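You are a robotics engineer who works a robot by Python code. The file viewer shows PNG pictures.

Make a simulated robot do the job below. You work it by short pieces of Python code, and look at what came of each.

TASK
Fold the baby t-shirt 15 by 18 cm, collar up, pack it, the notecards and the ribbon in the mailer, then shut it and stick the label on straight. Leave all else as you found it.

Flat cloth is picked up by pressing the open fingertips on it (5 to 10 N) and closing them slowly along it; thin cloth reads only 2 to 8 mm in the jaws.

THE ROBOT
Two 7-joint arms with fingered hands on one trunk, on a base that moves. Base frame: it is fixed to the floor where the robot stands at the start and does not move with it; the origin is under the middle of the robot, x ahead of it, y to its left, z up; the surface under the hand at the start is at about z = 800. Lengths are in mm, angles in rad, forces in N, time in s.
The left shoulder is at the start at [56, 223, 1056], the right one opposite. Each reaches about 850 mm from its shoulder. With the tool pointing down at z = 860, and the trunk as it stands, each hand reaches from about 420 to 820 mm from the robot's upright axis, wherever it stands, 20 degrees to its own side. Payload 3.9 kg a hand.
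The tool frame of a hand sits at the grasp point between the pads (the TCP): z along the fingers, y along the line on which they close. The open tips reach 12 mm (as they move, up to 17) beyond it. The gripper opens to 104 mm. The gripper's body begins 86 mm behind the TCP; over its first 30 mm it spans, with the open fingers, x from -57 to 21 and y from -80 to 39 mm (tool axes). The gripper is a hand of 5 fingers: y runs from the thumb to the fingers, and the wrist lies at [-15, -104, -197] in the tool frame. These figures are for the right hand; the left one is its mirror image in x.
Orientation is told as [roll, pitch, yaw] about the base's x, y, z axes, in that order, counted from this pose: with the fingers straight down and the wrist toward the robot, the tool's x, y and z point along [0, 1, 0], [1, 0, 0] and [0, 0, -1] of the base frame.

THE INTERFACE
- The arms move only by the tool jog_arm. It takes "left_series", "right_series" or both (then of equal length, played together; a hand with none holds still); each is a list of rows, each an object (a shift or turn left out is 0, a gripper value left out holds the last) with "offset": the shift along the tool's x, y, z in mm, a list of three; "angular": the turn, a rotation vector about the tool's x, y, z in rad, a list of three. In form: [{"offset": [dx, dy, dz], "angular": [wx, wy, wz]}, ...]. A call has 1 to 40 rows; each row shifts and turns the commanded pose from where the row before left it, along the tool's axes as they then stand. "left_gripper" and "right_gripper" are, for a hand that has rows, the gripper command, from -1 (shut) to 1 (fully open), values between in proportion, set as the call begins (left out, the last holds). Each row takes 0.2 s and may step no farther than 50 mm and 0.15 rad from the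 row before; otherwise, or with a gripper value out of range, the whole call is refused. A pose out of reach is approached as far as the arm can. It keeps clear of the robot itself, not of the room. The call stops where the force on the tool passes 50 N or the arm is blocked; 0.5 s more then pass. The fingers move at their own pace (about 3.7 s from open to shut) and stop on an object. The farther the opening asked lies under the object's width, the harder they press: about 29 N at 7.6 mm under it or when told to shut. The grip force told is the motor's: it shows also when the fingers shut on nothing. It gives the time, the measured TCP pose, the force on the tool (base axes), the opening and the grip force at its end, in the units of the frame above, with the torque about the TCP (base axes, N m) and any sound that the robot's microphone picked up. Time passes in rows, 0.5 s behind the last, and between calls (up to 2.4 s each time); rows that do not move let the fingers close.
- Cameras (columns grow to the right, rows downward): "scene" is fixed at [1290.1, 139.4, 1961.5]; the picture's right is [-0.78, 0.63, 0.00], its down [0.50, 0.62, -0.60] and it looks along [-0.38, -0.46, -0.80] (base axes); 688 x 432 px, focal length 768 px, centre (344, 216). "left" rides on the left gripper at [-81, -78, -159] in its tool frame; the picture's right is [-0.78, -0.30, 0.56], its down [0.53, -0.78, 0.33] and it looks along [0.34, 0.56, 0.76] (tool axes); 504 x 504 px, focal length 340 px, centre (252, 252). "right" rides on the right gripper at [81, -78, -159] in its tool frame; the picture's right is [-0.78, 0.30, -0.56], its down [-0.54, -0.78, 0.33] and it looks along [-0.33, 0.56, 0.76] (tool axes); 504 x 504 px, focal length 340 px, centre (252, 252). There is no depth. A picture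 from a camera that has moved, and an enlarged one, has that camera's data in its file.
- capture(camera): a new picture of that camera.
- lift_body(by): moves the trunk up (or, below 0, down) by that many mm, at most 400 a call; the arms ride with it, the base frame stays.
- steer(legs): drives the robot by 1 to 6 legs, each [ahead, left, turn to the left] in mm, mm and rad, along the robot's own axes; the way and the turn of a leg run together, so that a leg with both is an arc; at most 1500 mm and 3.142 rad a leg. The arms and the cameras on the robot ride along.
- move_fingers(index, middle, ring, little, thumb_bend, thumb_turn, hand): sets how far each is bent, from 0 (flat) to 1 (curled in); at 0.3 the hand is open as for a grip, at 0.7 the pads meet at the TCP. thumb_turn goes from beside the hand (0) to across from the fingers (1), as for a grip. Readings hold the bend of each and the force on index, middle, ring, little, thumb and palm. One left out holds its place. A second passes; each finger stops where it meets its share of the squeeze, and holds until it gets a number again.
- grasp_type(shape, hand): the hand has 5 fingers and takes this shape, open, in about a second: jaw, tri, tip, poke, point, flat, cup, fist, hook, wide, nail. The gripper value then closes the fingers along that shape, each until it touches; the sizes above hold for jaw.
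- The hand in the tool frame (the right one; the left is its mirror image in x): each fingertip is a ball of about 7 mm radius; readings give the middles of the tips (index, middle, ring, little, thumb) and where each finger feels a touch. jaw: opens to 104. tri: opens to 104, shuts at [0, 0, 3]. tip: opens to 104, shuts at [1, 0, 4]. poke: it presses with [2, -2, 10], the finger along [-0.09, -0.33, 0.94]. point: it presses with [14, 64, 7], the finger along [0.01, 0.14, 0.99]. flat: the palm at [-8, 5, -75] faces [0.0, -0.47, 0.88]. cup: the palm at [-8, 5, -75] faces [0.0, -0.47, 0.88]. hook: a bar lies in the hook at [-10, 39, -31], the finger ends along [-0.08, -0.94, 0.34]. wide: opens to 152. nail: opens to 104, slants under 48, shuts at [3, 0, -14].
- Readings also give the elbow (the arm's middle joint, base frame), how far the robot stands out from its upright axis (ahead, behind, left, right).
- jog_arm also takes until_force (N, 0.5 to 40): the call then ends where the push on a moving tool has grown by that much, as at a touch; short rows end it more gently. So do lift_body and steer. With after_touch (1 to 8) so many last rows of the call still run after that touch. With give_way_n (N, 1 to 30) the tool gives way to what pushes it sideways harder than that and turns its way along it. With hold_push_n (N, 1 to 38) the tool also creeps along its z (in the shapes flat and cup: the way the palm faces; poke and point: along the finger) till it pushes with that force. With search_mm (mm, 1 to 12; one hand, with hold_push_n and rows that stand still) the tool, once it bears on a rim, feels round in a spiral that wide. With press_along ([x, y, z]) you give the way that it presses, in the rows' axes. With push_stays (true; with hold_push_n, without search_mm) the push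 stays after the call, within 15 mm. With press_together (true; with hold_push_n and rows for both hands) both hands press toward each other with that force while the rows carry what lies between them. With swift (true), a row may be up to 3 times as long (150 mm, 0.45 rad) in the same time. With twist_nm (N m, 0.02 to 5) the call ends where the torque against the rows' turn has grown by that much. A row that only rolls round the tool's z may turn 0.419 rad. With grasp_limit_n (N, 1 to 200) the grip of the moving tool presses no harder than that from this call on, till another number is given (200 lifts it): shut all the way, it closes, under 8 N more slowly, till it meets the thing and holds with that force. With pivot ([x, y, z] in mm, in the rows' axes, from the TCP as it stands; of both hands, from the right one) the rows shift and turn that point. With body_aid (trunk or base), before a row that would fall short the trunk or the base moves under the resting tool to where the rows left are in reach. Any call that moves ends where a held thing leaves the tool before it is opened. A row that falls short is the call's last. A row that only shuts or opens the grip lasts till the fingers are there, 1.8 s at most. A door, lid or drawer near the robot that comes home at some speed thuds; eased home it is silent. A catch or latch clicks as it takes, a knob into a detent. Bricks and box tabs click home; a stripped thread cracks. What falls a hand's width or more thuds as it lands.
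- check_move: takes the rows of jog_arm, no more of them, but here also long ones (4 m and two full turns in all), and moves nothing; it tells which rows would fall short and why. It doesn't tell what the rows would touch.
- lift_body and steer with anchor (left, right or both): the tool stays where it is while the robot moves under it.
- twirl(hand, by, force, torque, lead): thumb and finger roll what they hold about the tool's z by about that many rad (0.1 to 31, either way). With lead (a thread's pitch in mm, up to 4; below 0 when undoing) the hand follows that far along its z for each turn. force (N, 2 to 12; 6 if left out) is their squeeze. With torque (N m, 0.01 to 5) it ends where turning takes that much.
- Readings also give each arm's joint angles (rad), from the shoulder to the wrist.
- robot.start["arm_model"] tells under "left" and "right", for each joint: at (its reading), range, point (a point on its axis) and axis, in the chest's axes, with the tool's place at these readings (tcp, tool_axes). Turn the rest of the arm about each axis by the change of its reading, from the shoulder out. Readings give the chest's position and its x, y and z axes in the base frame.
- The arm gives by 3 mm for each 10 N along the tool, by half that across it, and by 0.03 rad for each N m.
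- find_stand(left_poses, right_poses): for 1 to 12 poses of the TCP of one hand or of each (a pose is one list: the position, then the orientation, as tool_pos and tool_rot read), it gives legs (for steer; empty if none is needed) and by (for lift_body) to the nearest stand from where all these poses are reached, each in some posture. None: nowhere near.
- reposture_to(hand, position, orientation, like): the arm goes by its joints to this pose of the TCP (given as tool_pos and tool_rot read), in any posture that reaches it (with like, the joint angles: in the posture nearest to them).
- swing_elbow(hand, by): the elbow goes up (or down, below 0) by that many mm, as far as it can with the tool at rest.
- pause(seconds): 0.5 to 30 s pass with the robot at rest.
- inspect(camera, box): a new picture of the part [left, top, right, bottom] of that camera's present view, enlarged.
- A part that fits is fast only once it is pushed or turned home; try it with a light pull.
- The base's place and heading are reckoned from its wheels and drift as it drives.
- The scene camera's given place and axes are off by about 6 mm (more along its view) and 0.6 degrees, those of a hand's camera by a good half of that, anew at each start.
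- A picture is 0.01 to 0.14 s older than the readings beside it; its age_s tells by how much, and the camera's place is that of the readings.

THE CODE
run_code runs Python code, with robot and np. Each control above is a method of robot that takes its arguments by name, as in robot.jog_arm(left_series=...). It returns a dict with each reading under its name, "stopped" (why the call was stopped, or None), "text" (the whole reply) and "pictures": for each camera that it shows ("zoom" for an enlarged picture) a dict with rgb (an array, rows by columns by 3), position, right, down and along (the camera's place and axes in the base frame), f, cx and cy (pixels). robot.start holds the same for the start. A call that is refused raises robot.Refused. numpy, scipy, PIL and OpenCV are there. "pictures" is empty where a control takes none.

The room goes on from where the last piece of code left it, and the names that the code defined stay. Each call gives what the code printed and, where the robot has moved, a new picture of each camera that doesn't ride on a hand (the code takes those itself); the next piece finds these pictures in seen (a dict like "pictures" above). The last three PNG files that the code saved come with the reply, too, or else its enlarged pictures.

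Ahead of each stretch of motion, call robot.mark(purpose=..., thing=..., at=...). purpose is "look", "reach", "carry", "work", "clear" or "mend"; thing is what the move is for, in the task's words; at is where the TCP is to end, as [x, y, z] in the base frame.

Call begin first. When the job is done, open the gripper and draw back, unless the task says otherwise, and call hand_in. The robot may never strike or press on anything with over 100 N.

Request:
begin()

```text
The code runs in /workdir/runs/start0.
clock: 0.0
left_tool_pos: [503.0, -27.1, 973.0]
left_tool_rot: [0.0, 0.002, 0.002]
left_contact_force: [0.0, 0.0, 0.0]
left_ft_torque: [0.0, 0.0, 0.0]
left_grip_width: 103.7
left_grip_force: 0.0
left_shape: jaw
left_bend: [0.3, 0.3, 0.3, 0.3, 0.3, 0.97]
left_finger forces: [0.1, 0.0, 0.0, 0.0, 0.1, 0.0]
left_fingertips: [[-5.5, 58.4, 3.1], [11.0, 59.4, 4.0], [27.8, 60.0, 0.5], [42.8, 57.0, -19.2], [-0.1, -59.3, 1.4]]
left_joint angles: [1.894, 0.253, -1.386, 1.772, 1.122, -1.709, 1.447]
left_elbow: [373.0, 286.0, 1111.0]
right_tool_pos: [295.5, -398.0, 1000.5]
right_tool_rot: [0.002, 0.0, 0.0]
right_contact_force: [0.0, 0.0, 0.0]
right_ft_torque: [0.0, 0.0, 0.0]
right_grip_width: 103.7
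right_grip_force: 0.1
right_shape: jaw
right_bend: [0.3, 0.3, 0.3, 0.3, 0.3, 0.97]
right_finger forces: [0.0, 0.0, 0.0, 0.1, 0.1, 0.0]
right_fingertips: [[6.2, 56.8, 2.7], [-10.5, 58.9, 3.7], [-27.6, 59.9, -0.3], [-42.9, 57.3, -18.4], [-0.1, -58.9, 1.6]]
right_joint angles: [-0.386, 1.269, 1.405, 2.382, 1.637, -1.785, 0.525]
right_elbow: [18.0, -542.0, 987.0]
trunk travel left (down, up): [-180.0, 212.0]
robot x, y, heading: [-1.9, -4.0, 0.001]
stands out: [580.0, 420.0, 340.0, 610.0]
chest position: [17.3, -2.1, 1061.6]
chest axes: [[0.987, 0.0004, -0.1606], [0.0, 1.0, 0.0019], [0.1606, -0.0019, 0.987]]
at 0 s; pictures: scene
```

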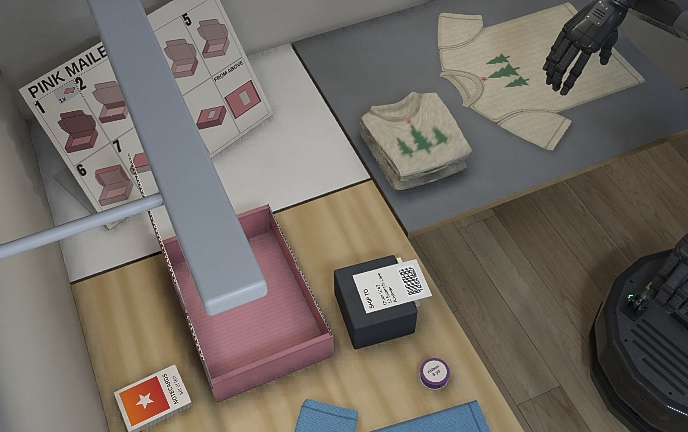

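```python
from PIL import Image
import os, json
print(robot.start.keys())
print([m for m in dir(robot) if not m.startswith('_')])
def save(p,name,scale=1):
    im=Image.fromarray(np.asarray(p['rgb']).astype(np.uint8))
    if scale!=1: im=im.resize((int(im.width*scale),int(im.height*scale)),Image.LANCZOS)
    im.save(name)
r=robot.inspect(camera='scene',box=[10,0,280,240])
print(r['text'])
z=r['pictures']['zoom']; print({k:(v if k!='rgb' else v.shape) for k,v in z.items()})
save(z,'a.png')
r=robot.capture(camera='left'); L=r['pictures']['left']; save(L,'l.png',1.5)
r=robot.capture(camera='right'); R=r['pictures']['right']; save(R,'r.png',1.5)
print({k:(v if k!='rgb' else v.shape) for k,v in L.items()})
print({k:(v if k!='rgb' else v.shape) for k,v in R.items()})
S=robot.start['pictures']['scene']
print({k:(v if k!='rgb' else v.shape) for k,v in S.items()})
print(robot.start['arm_model'])
```

```text
dict_keys(['stopped', 'text', 'clock', 'left_tool_pos', 'left_tool_rot', 'left_contact_force', 'left_ft_torque', 'left_grip_width', 'left_grip_force', 'left_shape', 'left_bend', 'left_finger forces', 'left_fingertips', 'left_joint angles', 'left_elbow', 'right_tool_pos', 'right_tool_rot', 'right_contact_force', 'right_ft_torque', 'right_grip_width', 'right_grip_force', 'right_shape', 'right_bend', 'right_finger forces', 'right_fingertips', 'right_joint angles', 'right_elbow', 'trunk travel left (down, up)', 'robot x, y, heading', 'stands out', 'chest position', 'chest axes', 'pictures', 'arm_model'])
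['Refused', 'start']
1.80 times; it has an f, cx and cy of its own
{'position': array([1290.1,  139.4, 1961.5]), 'right': array([-0.7777,  0.6287,  0.    ]), 'down': array([ 0.5039,  0.6234, -0.5979]), 'along': array([-0.3759, -0.4649, -0.8016]), 'f': 1382.0, 'cx': 619.2, 'cy': 388.8, 'age_s': 0.091, 'rgb': (432, 688, 3)}
{'position': array([ 425.6, -109.1, 1130.5]), 'right': array([-0.2938, -0.7763, -0.5578]), 'down': array([-0.7791,  0.5325, -0.3307]), 'along': array([ 0.5538,  0.3375, -0.7613]), 'f': 340.5, 'cx': 252.0, 'cy': 252.0, 'age_s': 0.101, 'rgb': (504, 504, 3)}
{'position': array([ 217.5, -317.6, 1159.7]), 'right': array([ 0.2964, -0.7766,  0.556 ]), 'down': array([-0.7757, -0.5353, -0.3343]), 'along': array([ 0.5572, -0.3322, -0.7611]), 'f': 340.5, 'cx': 252.0, 'cy': 252.0, 'age_s': 0.12, 'rgb': (504, 504, 3)}
{'position': array([1290.1,  139.4, 1961.5]), 'right': array([-0.7777,  0.6287,  0.    ]), 'down': array([ 0.5039,  0.6234, -0.5979]), 'along': array([-0.3759, -0.4649, -0.8016]), 'f': 767.8, 'cx': 344.0, 'cy': 216.0, 'age_s': 0.091, 'rgb': (432, 688, 3)}
{'left': {'at': [1.89316, 0.2522, -1.38579, 1.77168, 1.12155, -1.70955, 1.44653], 'range': [[-1.15192, 2.96706], [-0.40143, 2.56563], [-2.56563, 2.56563], [0.03491, 2.51327], [-2.86234, 2.86234], [-2.00713, 2.00713], [-3.00197, 3.00197]], 'point': [[39.1, 155.6, 0.2], [39.1, 225.1, 0.1], [129.3, 249.7, 30.3], [343.4, 287.9, 105.8], [360.8, 194.0, 131.0], [358.2, -8.0, 169.6], [397.8, -8.0, 131.5]], 'axis': [[-0.0003, -1.0, 0.0019], [-0.3177, 0.0019, 0.9482], [-0.9183, -0.2499, -0.3071], [0.3557, -0.1799, -0.9171], [0.0129, 0.9821, -0.1877], [-0.6872, -0.1276, -0.7151], [-0.7211, 0.001, 0.6928]], 'slides': [False, False, False, False, False, False, False], 'tcp': [492.7, -23.3, -8.5], 'tool_axes': [[-0.0018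, 1.0, -0.0034], [0.9873, 0.0023, 0.159], [0.159, -0.003, -0.9873]]}, 'right': {'at': [-0.38659, 1.26903, 1.40516, 2.38203, 1.6366, -1.78565, 0.525], 'range': [[-1.15192, 2.96706], [-0.40143, 2.56563], [-2.56563, 2.56563], [0.03491, 2.51327], [-2.86234, 2.86234], [-2.00713, 2.00713], [-3.00197, 3.00197]], 'point': [[39.0, -151.5, 0.8], [38.9, -221.0, 0.9], [27.9, -314.9, -26.0], [12.3, -539.8, -72.5], [59.8, -509.6, 8.8], [148.3, -408.5, 164.4], [188.0, -408.6, 126.4]], 'axis': [[-0.0003, -1.0, 0.0019], [-0.9265, 0.001, 0.3762], [-0.1121, -0.9553, -0.2736], [-0.8547, -0.0477, 0.5169], [0.4303, 0.4917, 0.757], [0.3459, -0.8644, 0.3648], [0.7228, -0.0024, -0.6911]], 'slides': [False, False, False, False, False, False, False], 'tcp': [283.2, -394.1, -13.4], 'tool_axes': [[0.0006, 1.0, -0.0029], [0.9869, -0.0001, 0.1614], [0.1614, -0.003, -0.9869]]}}
at 0 s; pictures: a.png, l.png, r.png
```

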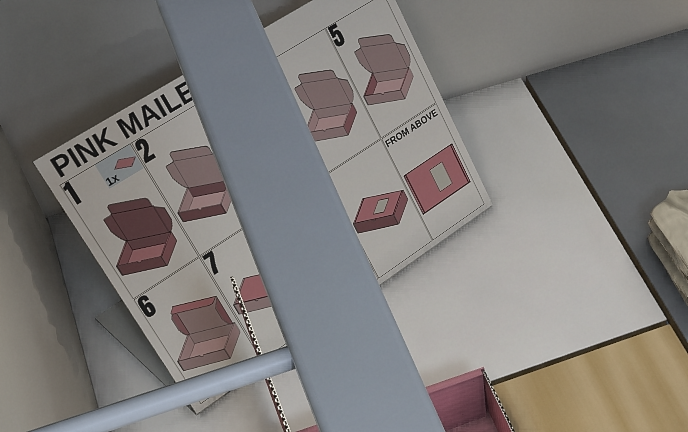

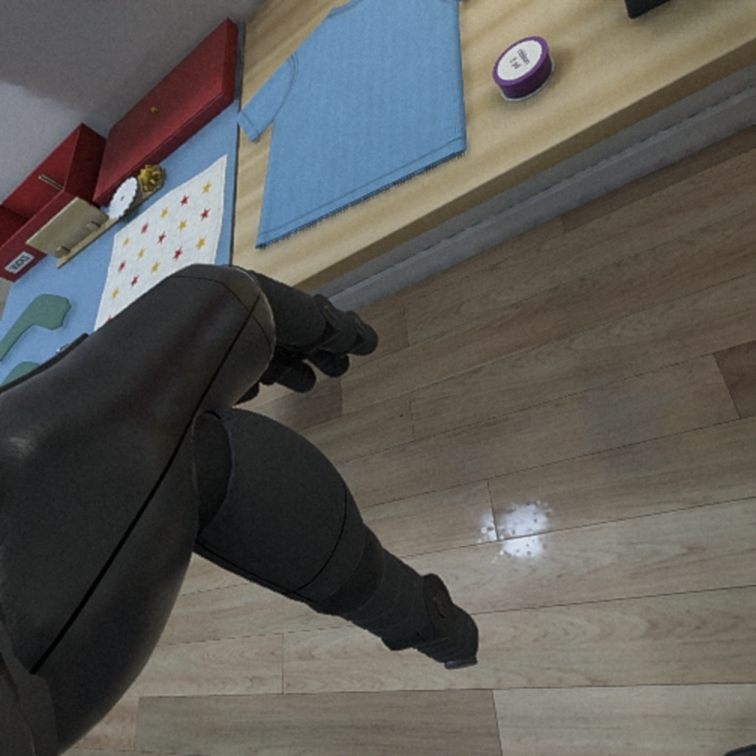

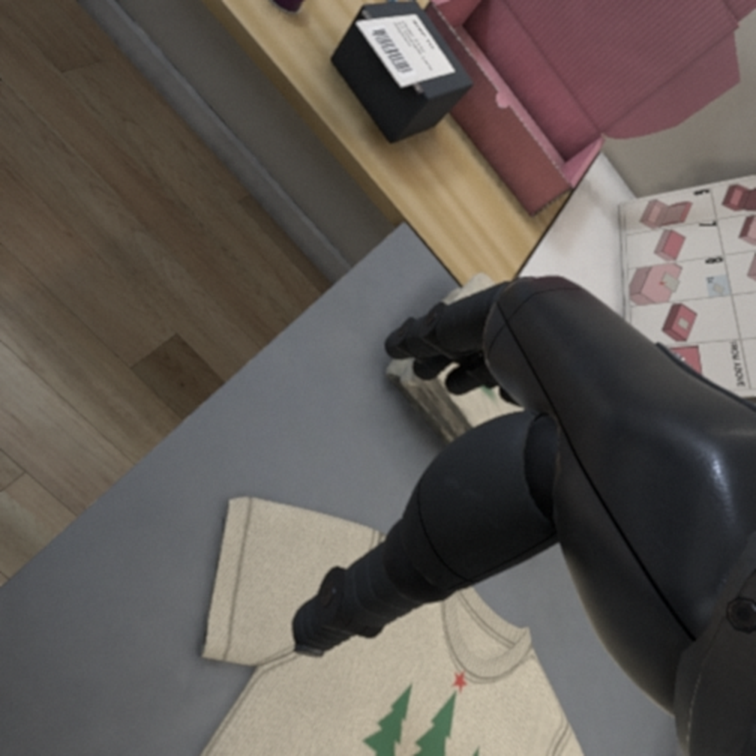

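```python
import cv2
from scipy.spatial.transform import Rotation as Rot
def ray(p,u,v):
    d=np.array(p['along'])+np.array(p['right'])*(u-p['cx'])/p['f']+np.array(p['down'])*(v-p['cy'])/p['f']
    return d/np.linalg.norm(d)
def bp(p,u,v,z=800):
    d=ray(p,u,v); o=np.array(p['position']); return o+d*(z-o[2])/d[2]
def proj(p,X):
    X=np.asarray(X,float)-np.array(p['position'])
    w=X@np.array(p['along'])
    return np.stack([p['cx']+p['f']*(X@np.array(p['right']))/w, p['cy']+p['f']*(X@np.array(p['down']))/w],-1)
def tri(*obs):
    A=np.zeros((3,3));b=np.zeros(3)
    for p,u,v in obs:
        d=ray(p,u,v);M=np.eye(3)-np.outer(d,d);A+=M;b+=M@np.array(p['position'])
    X=np.linalg.solve(A,b)
    res=[np.linalg.norm(np.cross(X-np.array(p['position']),ray(p,u,v))) for p,u,v in obs]
    return X,res
def ortho(p,x0,x1,y0,y1,z=800,s=1.5,grid=50,name=None):
    # up = +x, left = +y
    H=int((x1-x0)*s);W=int((y1-y0)*s)
    xs=x1-(np.arange(H)+.5)/s; ys=y1-(np.arange(W)+.5)/s
    X=np.stack([np.repeat(xs[:,None],W,1),np.repeat(ys[None],H,0),np.full((H,W),z)],-1)
    uv=proj(p,X).astype(np.float32)
    w=(X-np.array(p['position']))@np.array(p['along'])
    uv[w<=0]=-10
    im=cv2.remap(np.asarray(p['rgb']).astype(np.uint8),uv[...,0]-.5,uv[...,1]-.5,cv2.INTER_CUBIC)
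    im=np.ascontiguousarray(im)
    if grid:
        ov=im.copy()
        for x in range(int(np.ceil(x0/grid)*grid),int(x1)+1,grid):
            r_=int((x1-x)*s); cv2.line(ov,(0,r_),(W,r_),(255,255,0),1)
        for y in range(int(np.ceil(y0/grid)*grid),int(y1)+1,grid):
            c=int((y1-y)*s); cv2.line(ov,(c,0),(c,H),(255,255,0),1)
        im=cv2.addWeighted(ov,.3,im,.7,0)
        for x in range(int(np.ceil(x0/grid)*grid),int(x1)+1,grid):
            cv2.putText(im,str(x),(0,int((x1-x)*s)-2),0,.4,(255,255,255),1)
        for y in range(int(np.ceil(y0/grid)*grid),int(y1)+1,grid):
            cv2.putText(im,str(y),(int((y1-y)*s)+1,H-4),0,.4,(255,255,255),1)
    if name: Image.fromarray(im).save(name)
    return im
S0=S;L0=L;R0=R
ortho(S,100,1300,-1000,300,s=0.8,grid=100,name='a.png')
ortho(L,500,1300,-300,700,s=1,grid=100,name='b.png')
ortho(R,100,1300,-1000,100,s=.8,grid=100,name='c.png')
```

```text
at 0 s; pictures: a.png, b.png, c.png
```

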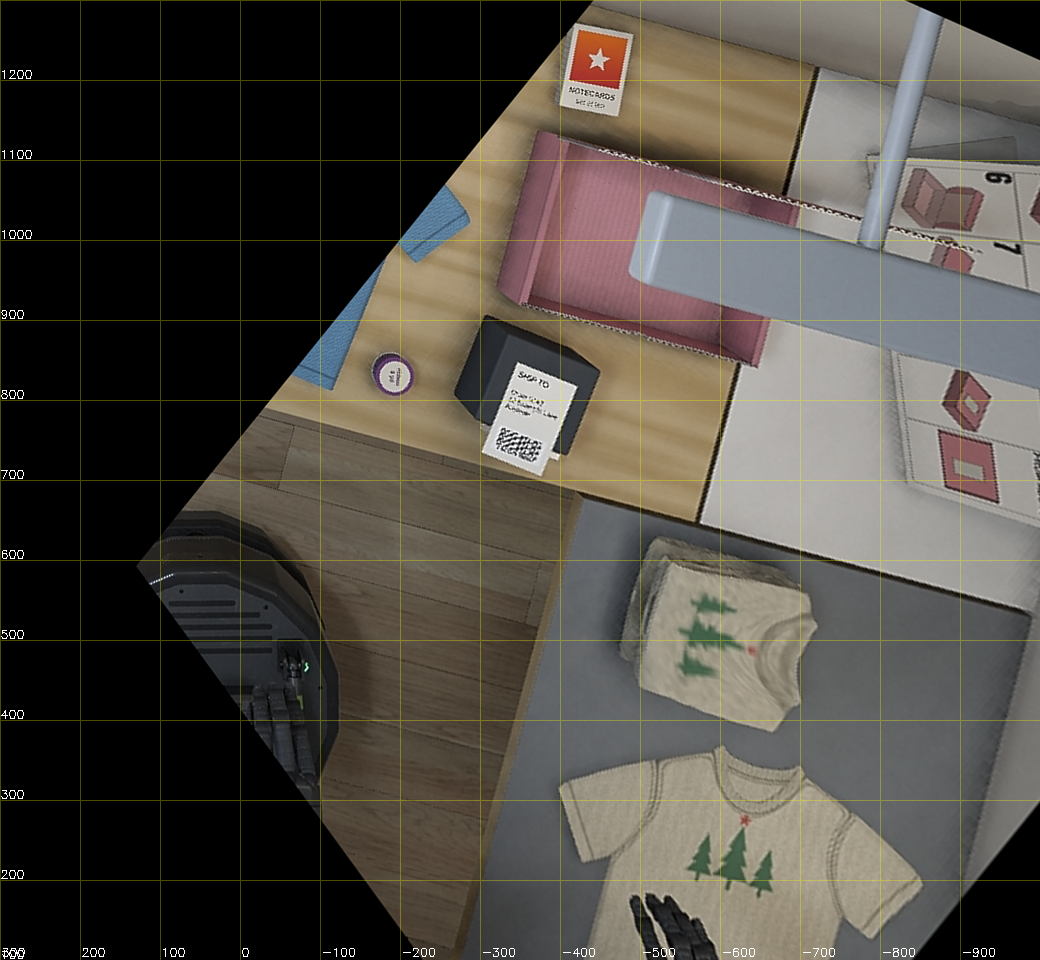

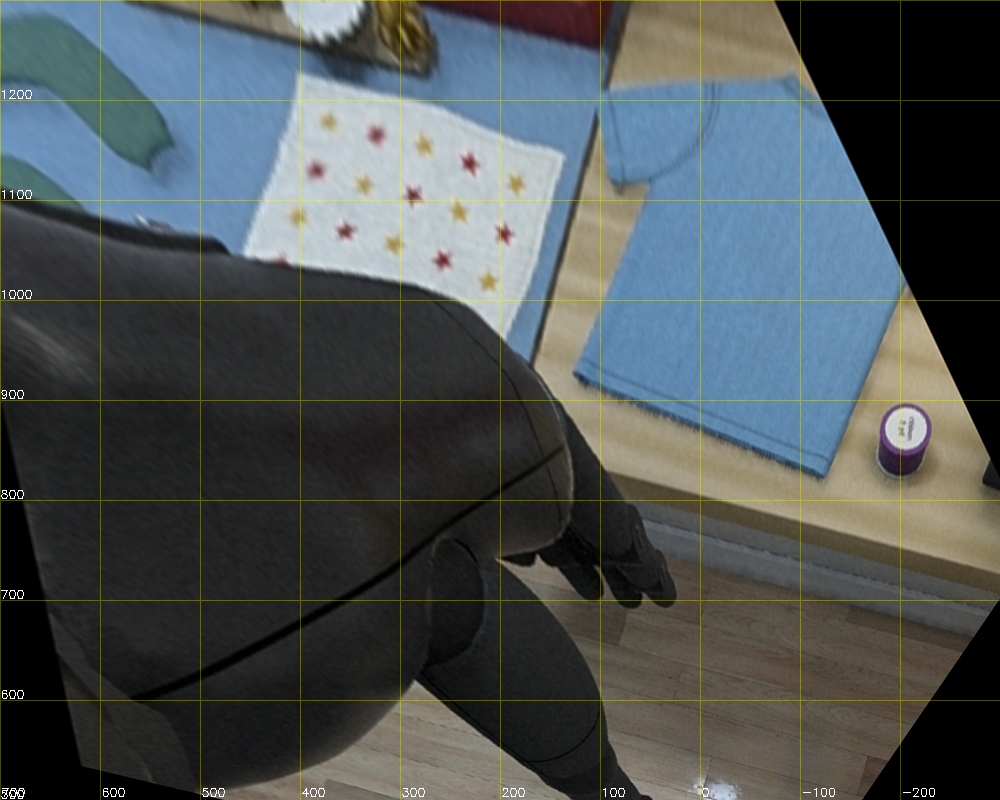

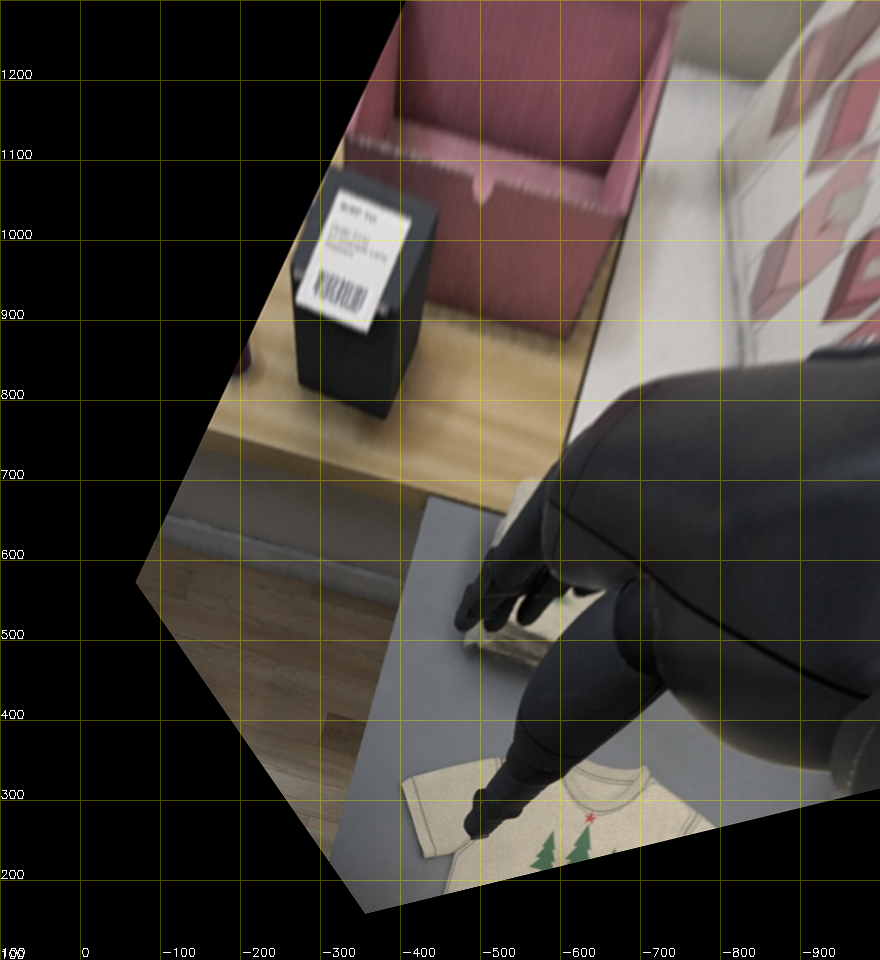

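```python
def zoom(cam,box,name=None,scale=1):
    r=robot.inspect(camera=cam,box=[int(b) for b in box]); z=r['pictures']['zoom']
    if name: save(z,name,scale)
    return z
z1=zoom('scene',[40,70,170,215],'a.png',1.5)
z2=zoom('scene',[150,5,280,160],'b.png',1.5)
z3=zoom('scene',[110,140,350,420],'c.png',1.8)
```

```text
at 0 s; pictures: a.png, b.png, c.png
```

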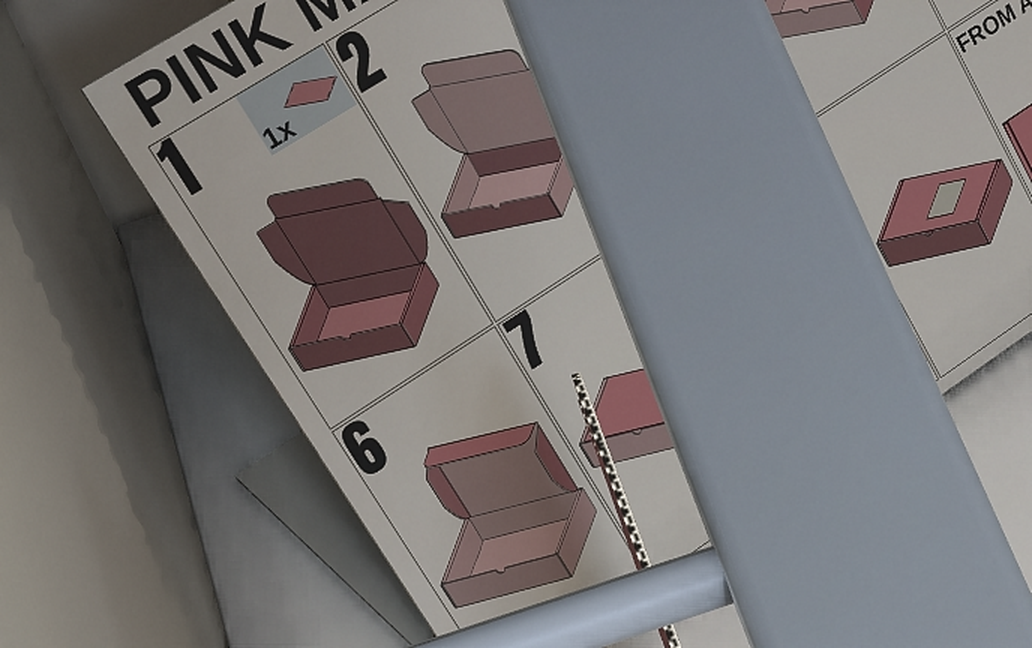

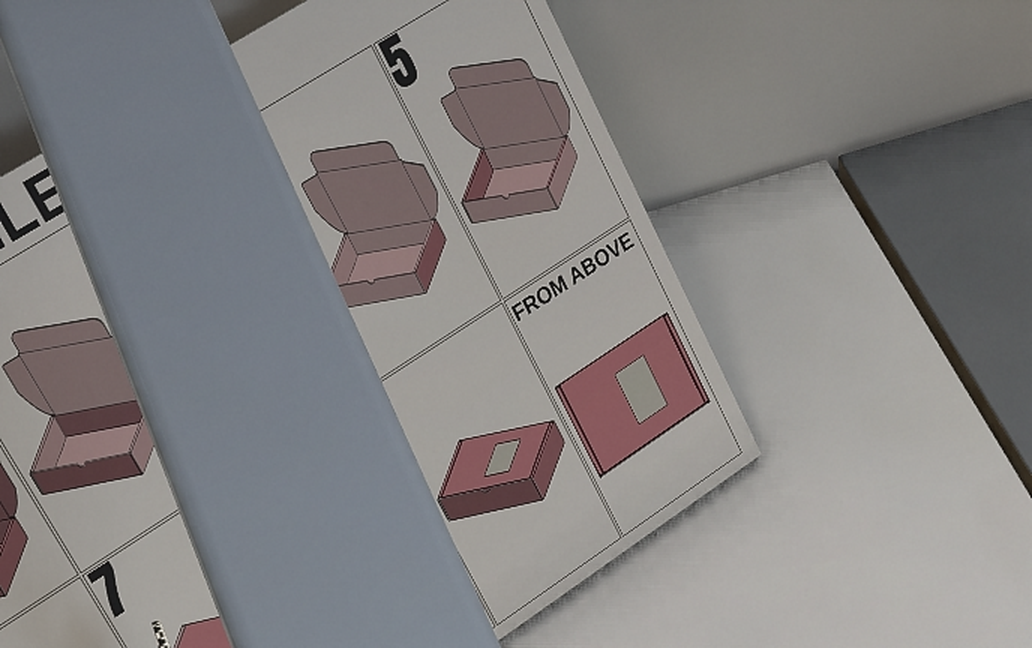

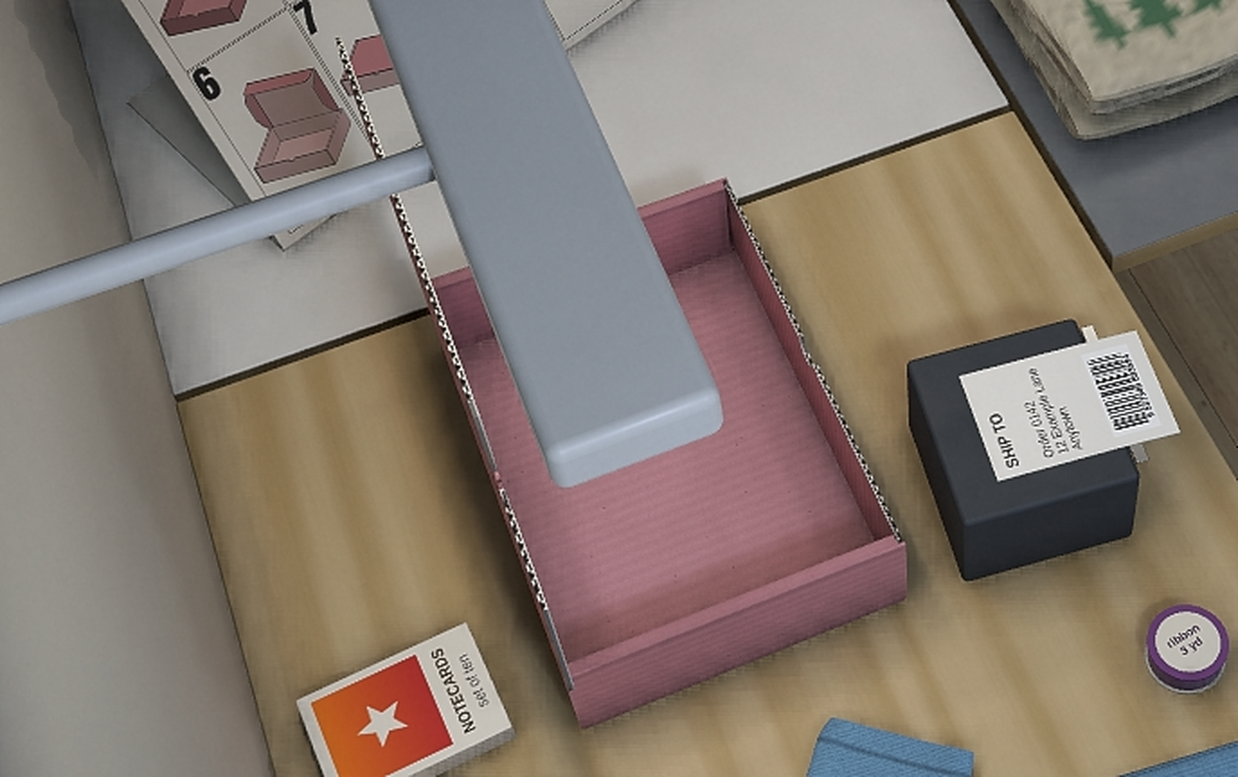

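```python
z4=zoom('right',[210,0,504,200],'a.png',2)
z5=zoom('left',[140,0,340,180],'b.png',2)
z6=zoom('scene',[320,240,470,400],'c.png',1.8)
```

```text
at 0 s; pictures: a.png, b.png, c.png
```

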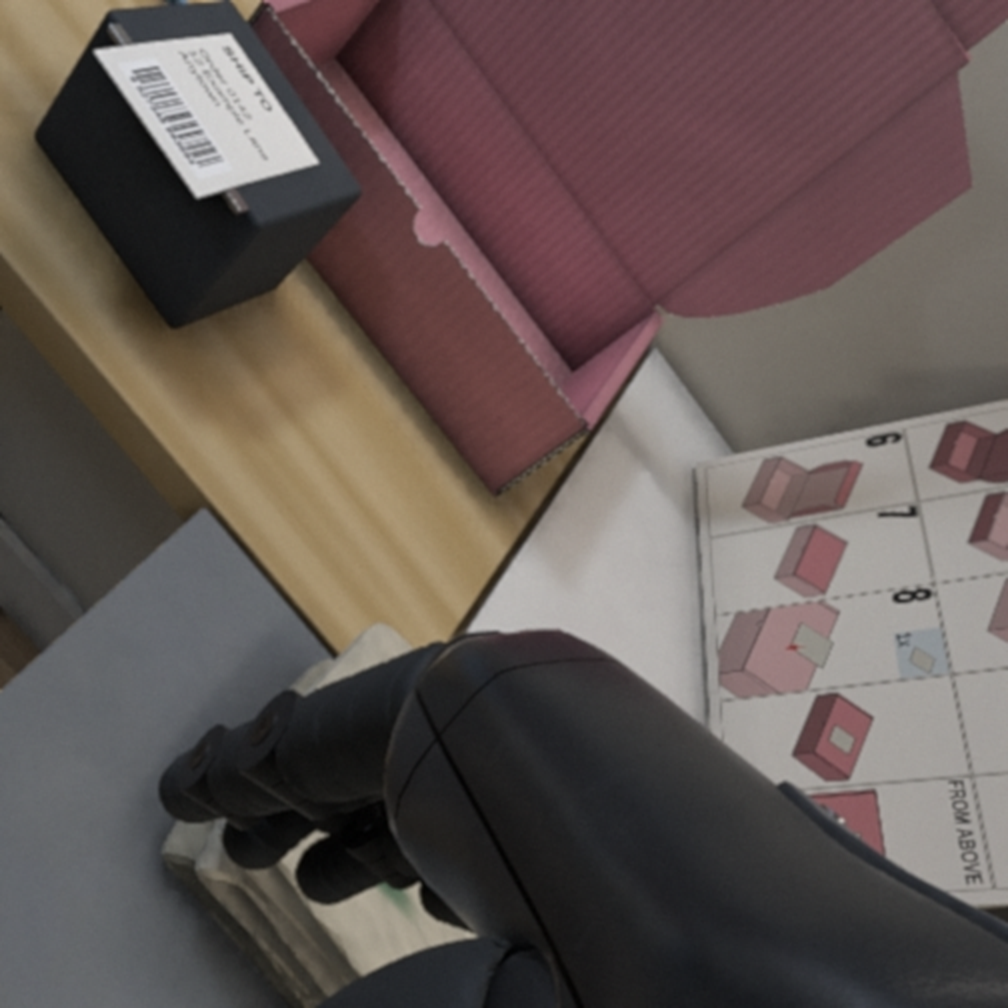

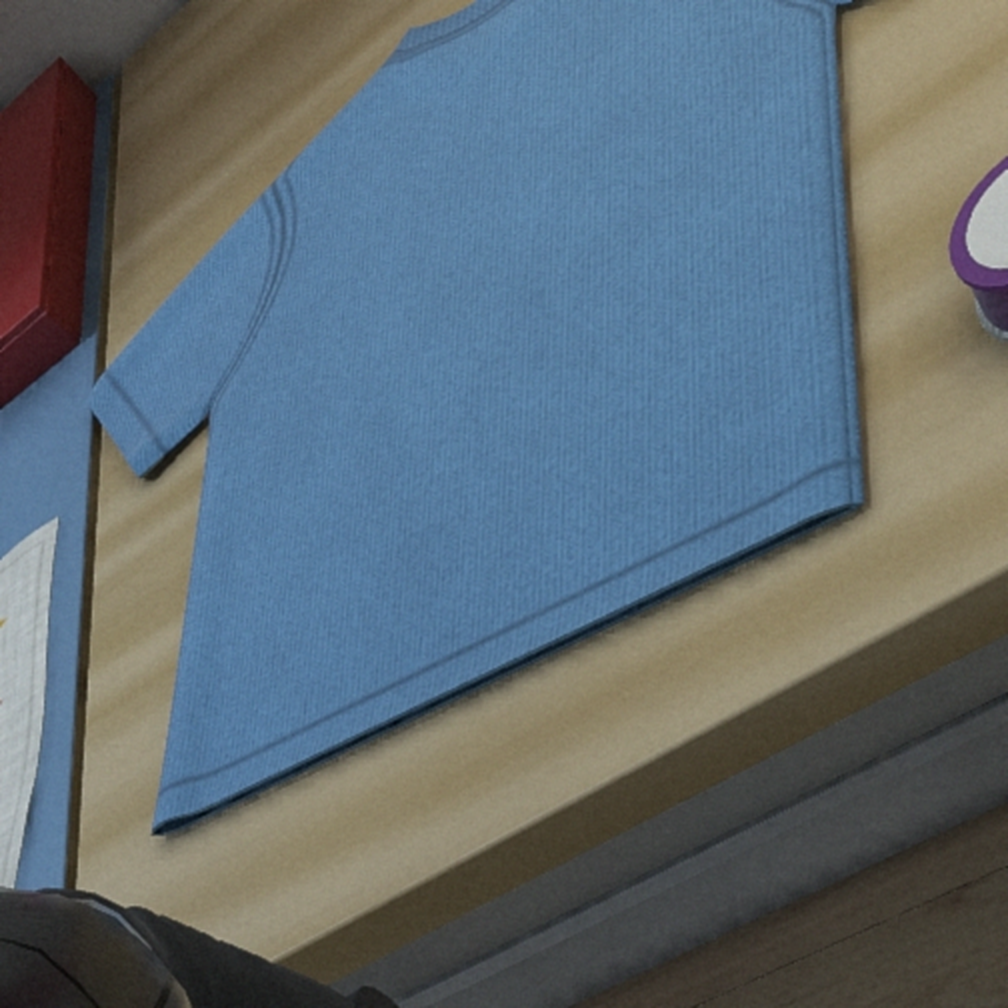

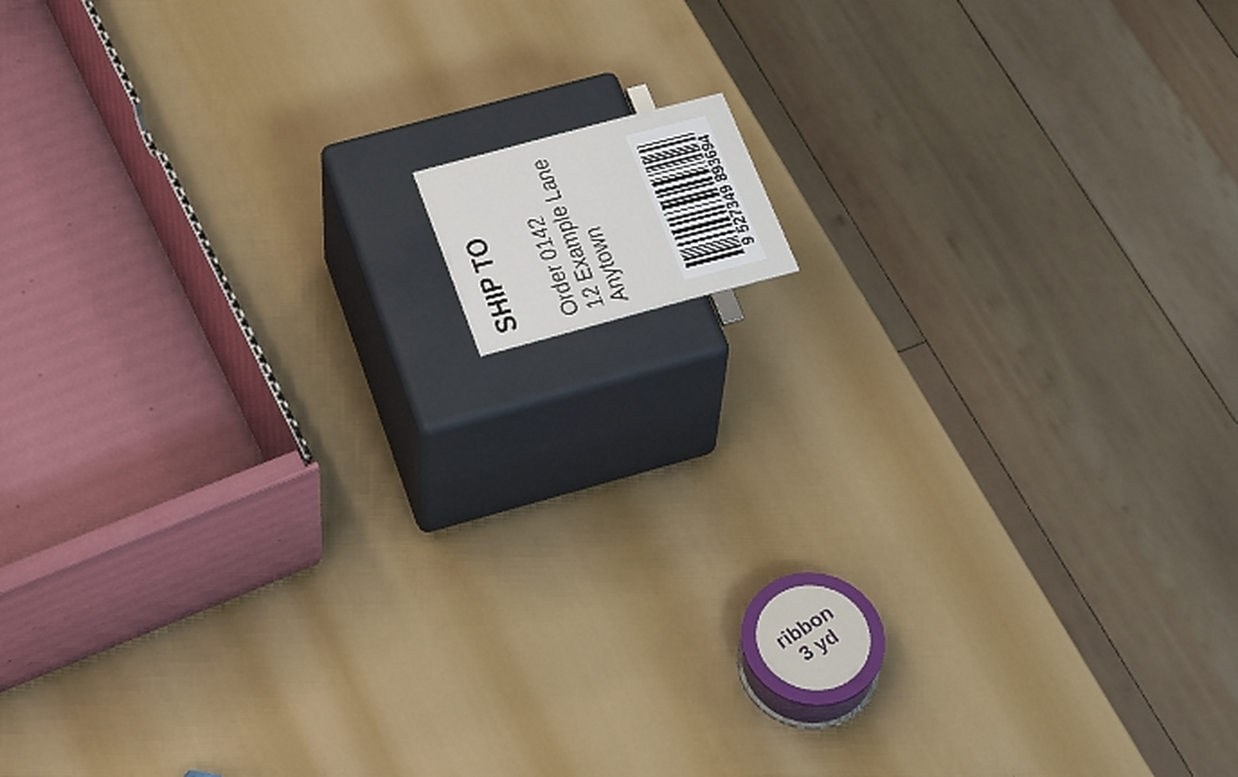

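```python
np.set_printoptions(precision=1,suppress=True,linewidth=150)
zb=zoom('scene',[480,130,688,432],'a.png',2)
# bench edge
for (u,v) in [(412,235),(470,336),(524,430),(374,180),(688,128)]:
    print((u,v),bp(S0,u,v,800))
for z in (50,150,250,350):
    print(z,[bp(S0,u,v,z) for u,v in [(590,345),(605,295),(640,255),(612,410),(680,248)]])
ortho(L0,200,1200,-600,400,z=0,s=.8,grid=100,name='b.png')
ortho(R0,100,1200,-700,400,z=0,s=.8,grid=100,name='c.png')
```

```text
(412, 235) [ 675.  -420.9  800. ]
(470, 336) [ 738.9 -203.6  800. ]
(524, 430) [788.9 -33.  800. ]
(374, 180) [ 644.6 -565.6  800. ]
(688, 128) [  50.9 -264.1  800. ]
50 [array([ 144.9, -197. ,   50. ]), array([ -13. , -274.8,   50. ]), array([-203.6, -299.1,   50. ]), array([246.7, -37. ,  50. ]), array([-317.8, -239.4,   50. ])]
150 [array([ 204.9, -179.4,  150. ]), array([  55.1, -253.2,  150. ]), array([-125.4, -276.2,  150. ]), array([301.3, -27.8, 150. ]), array([-233.7, -219.6,  150. ])]
250 [array([ 264.8, -161.8,  250. ]), array([ 123.3, -231.5,  250. ]), array([ -47.3, -253.2,  250. ]), array([355.8, -18.6, 250. ]), array([-149.5, -199.8,  250. ])]
350 [array([ 324.7, -144.2,  350. ]), array([ 191.5, -209.8,  350. ]), array([  30.8, -230.3,  350. ]), array([410.4,  -9.4, 350. ]), array([ -65.4, -179.9,  350. ])]
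at 0 s; pictures: a.png, b.png, c.png
```

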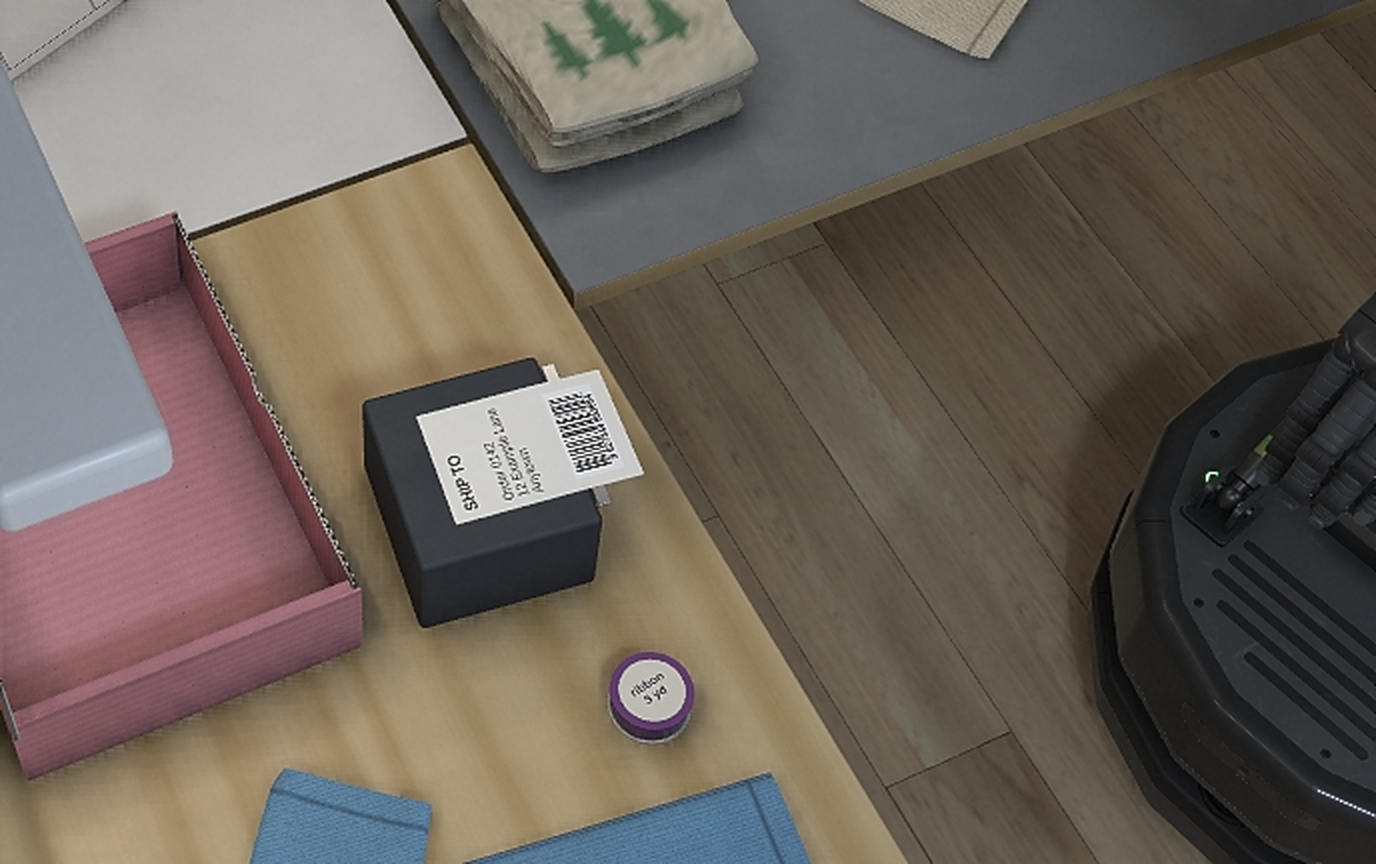

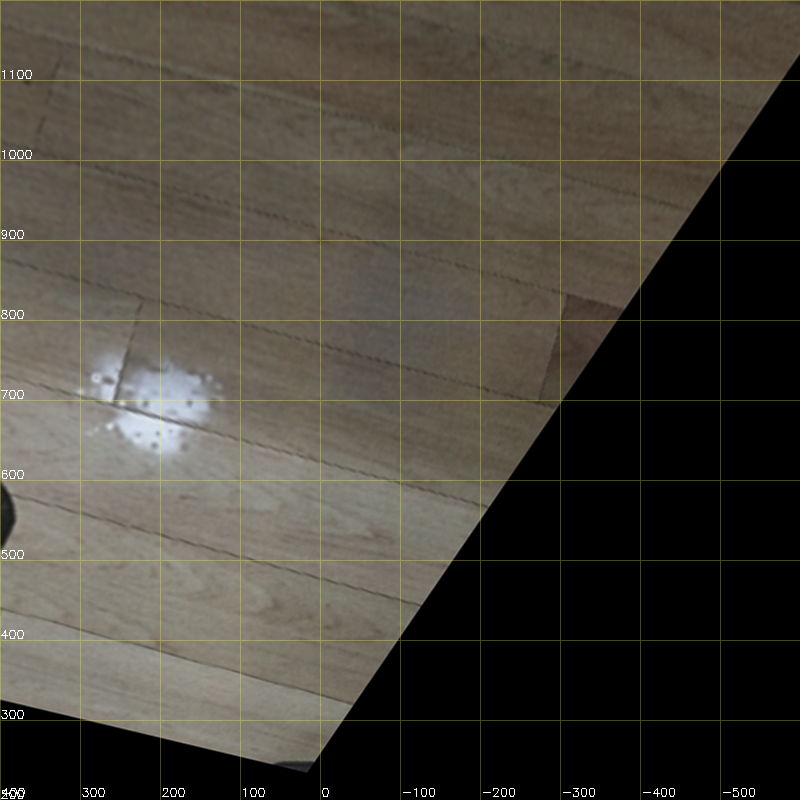

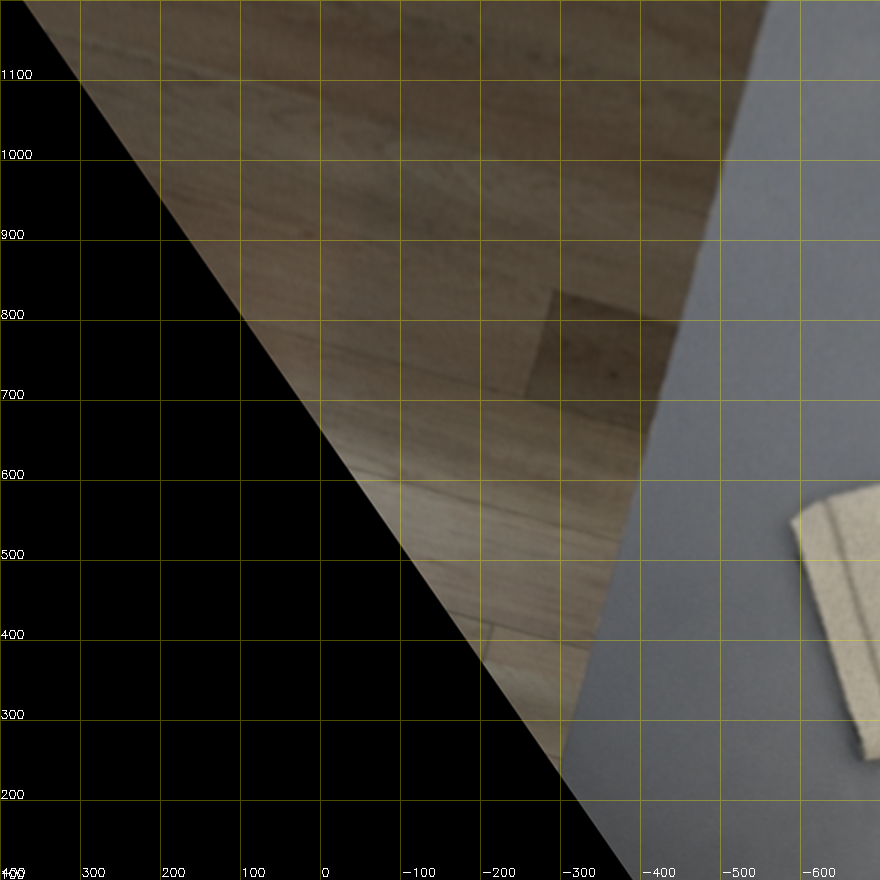

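```python
TH=-0.262
RB=Rot.from_euler('z',TH).as_matrix()      # bench -> base
def B2W(p): return RB@np.asarray(p,float)
def W2B(p): return RB.T@np.asarray(p,float)
def camB(p):
    q=dict(p)
    for k in ('position','right','down','along'): q[k]=RB.T@np.array(p[k])
    return q
R00=np.array([[0,1,0],[1,0,0],[0,0,-1.]]).T
def rpy2R(rpy): return Rot.from_euler('xyz',rpy).as_matrix()@R00
def R2rpy(Rm): return Rot.from_matrix(Rm@R00.T).as_euler('xyz')
def ori(yaw=0,pitch=0,roll=0): # in bench frame, degrees
    return rpy2R(np.radians([roll,pitch,yaw]))
ST={'r':robot.start}
def pose(h,r=None):
    r=r or ST['r']
    return W2B(r[h+'_tool_pos']), RB.T@rpy2R(r[h+'_tool_rot'])
def poseW(p,Rm): return [float(x) for x in list(B2W(p))+list(R2rpy(RB@Rm))]
def cap(cam,name=None,scale=1.6):
    p=robot.capture(camera=cam)['pictures'][cam]
    if name: save(p,name,scale)
    return camB(p)
def zm(cam,box,name=None,scale=1.6):
    return camB(zoom(cam,box,name,scale))
SB=camB(S0);LB=camB(L0);RBc=camB(R0)
ortho(SB,740,1400,-480,200,s=1.5,grid=50,name='a.png')
ortho(camB(z5),760,1300,-20,460,s=2,grid=50,name='b.png')
ortho(LB,760,1300,-60,460,s=2,grid=50,name='c.png')
print(SB['position'])
```

```text
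[1210.   468.8 1961.5]
at 0 s; pictures: a.png, b.png, c.png
```

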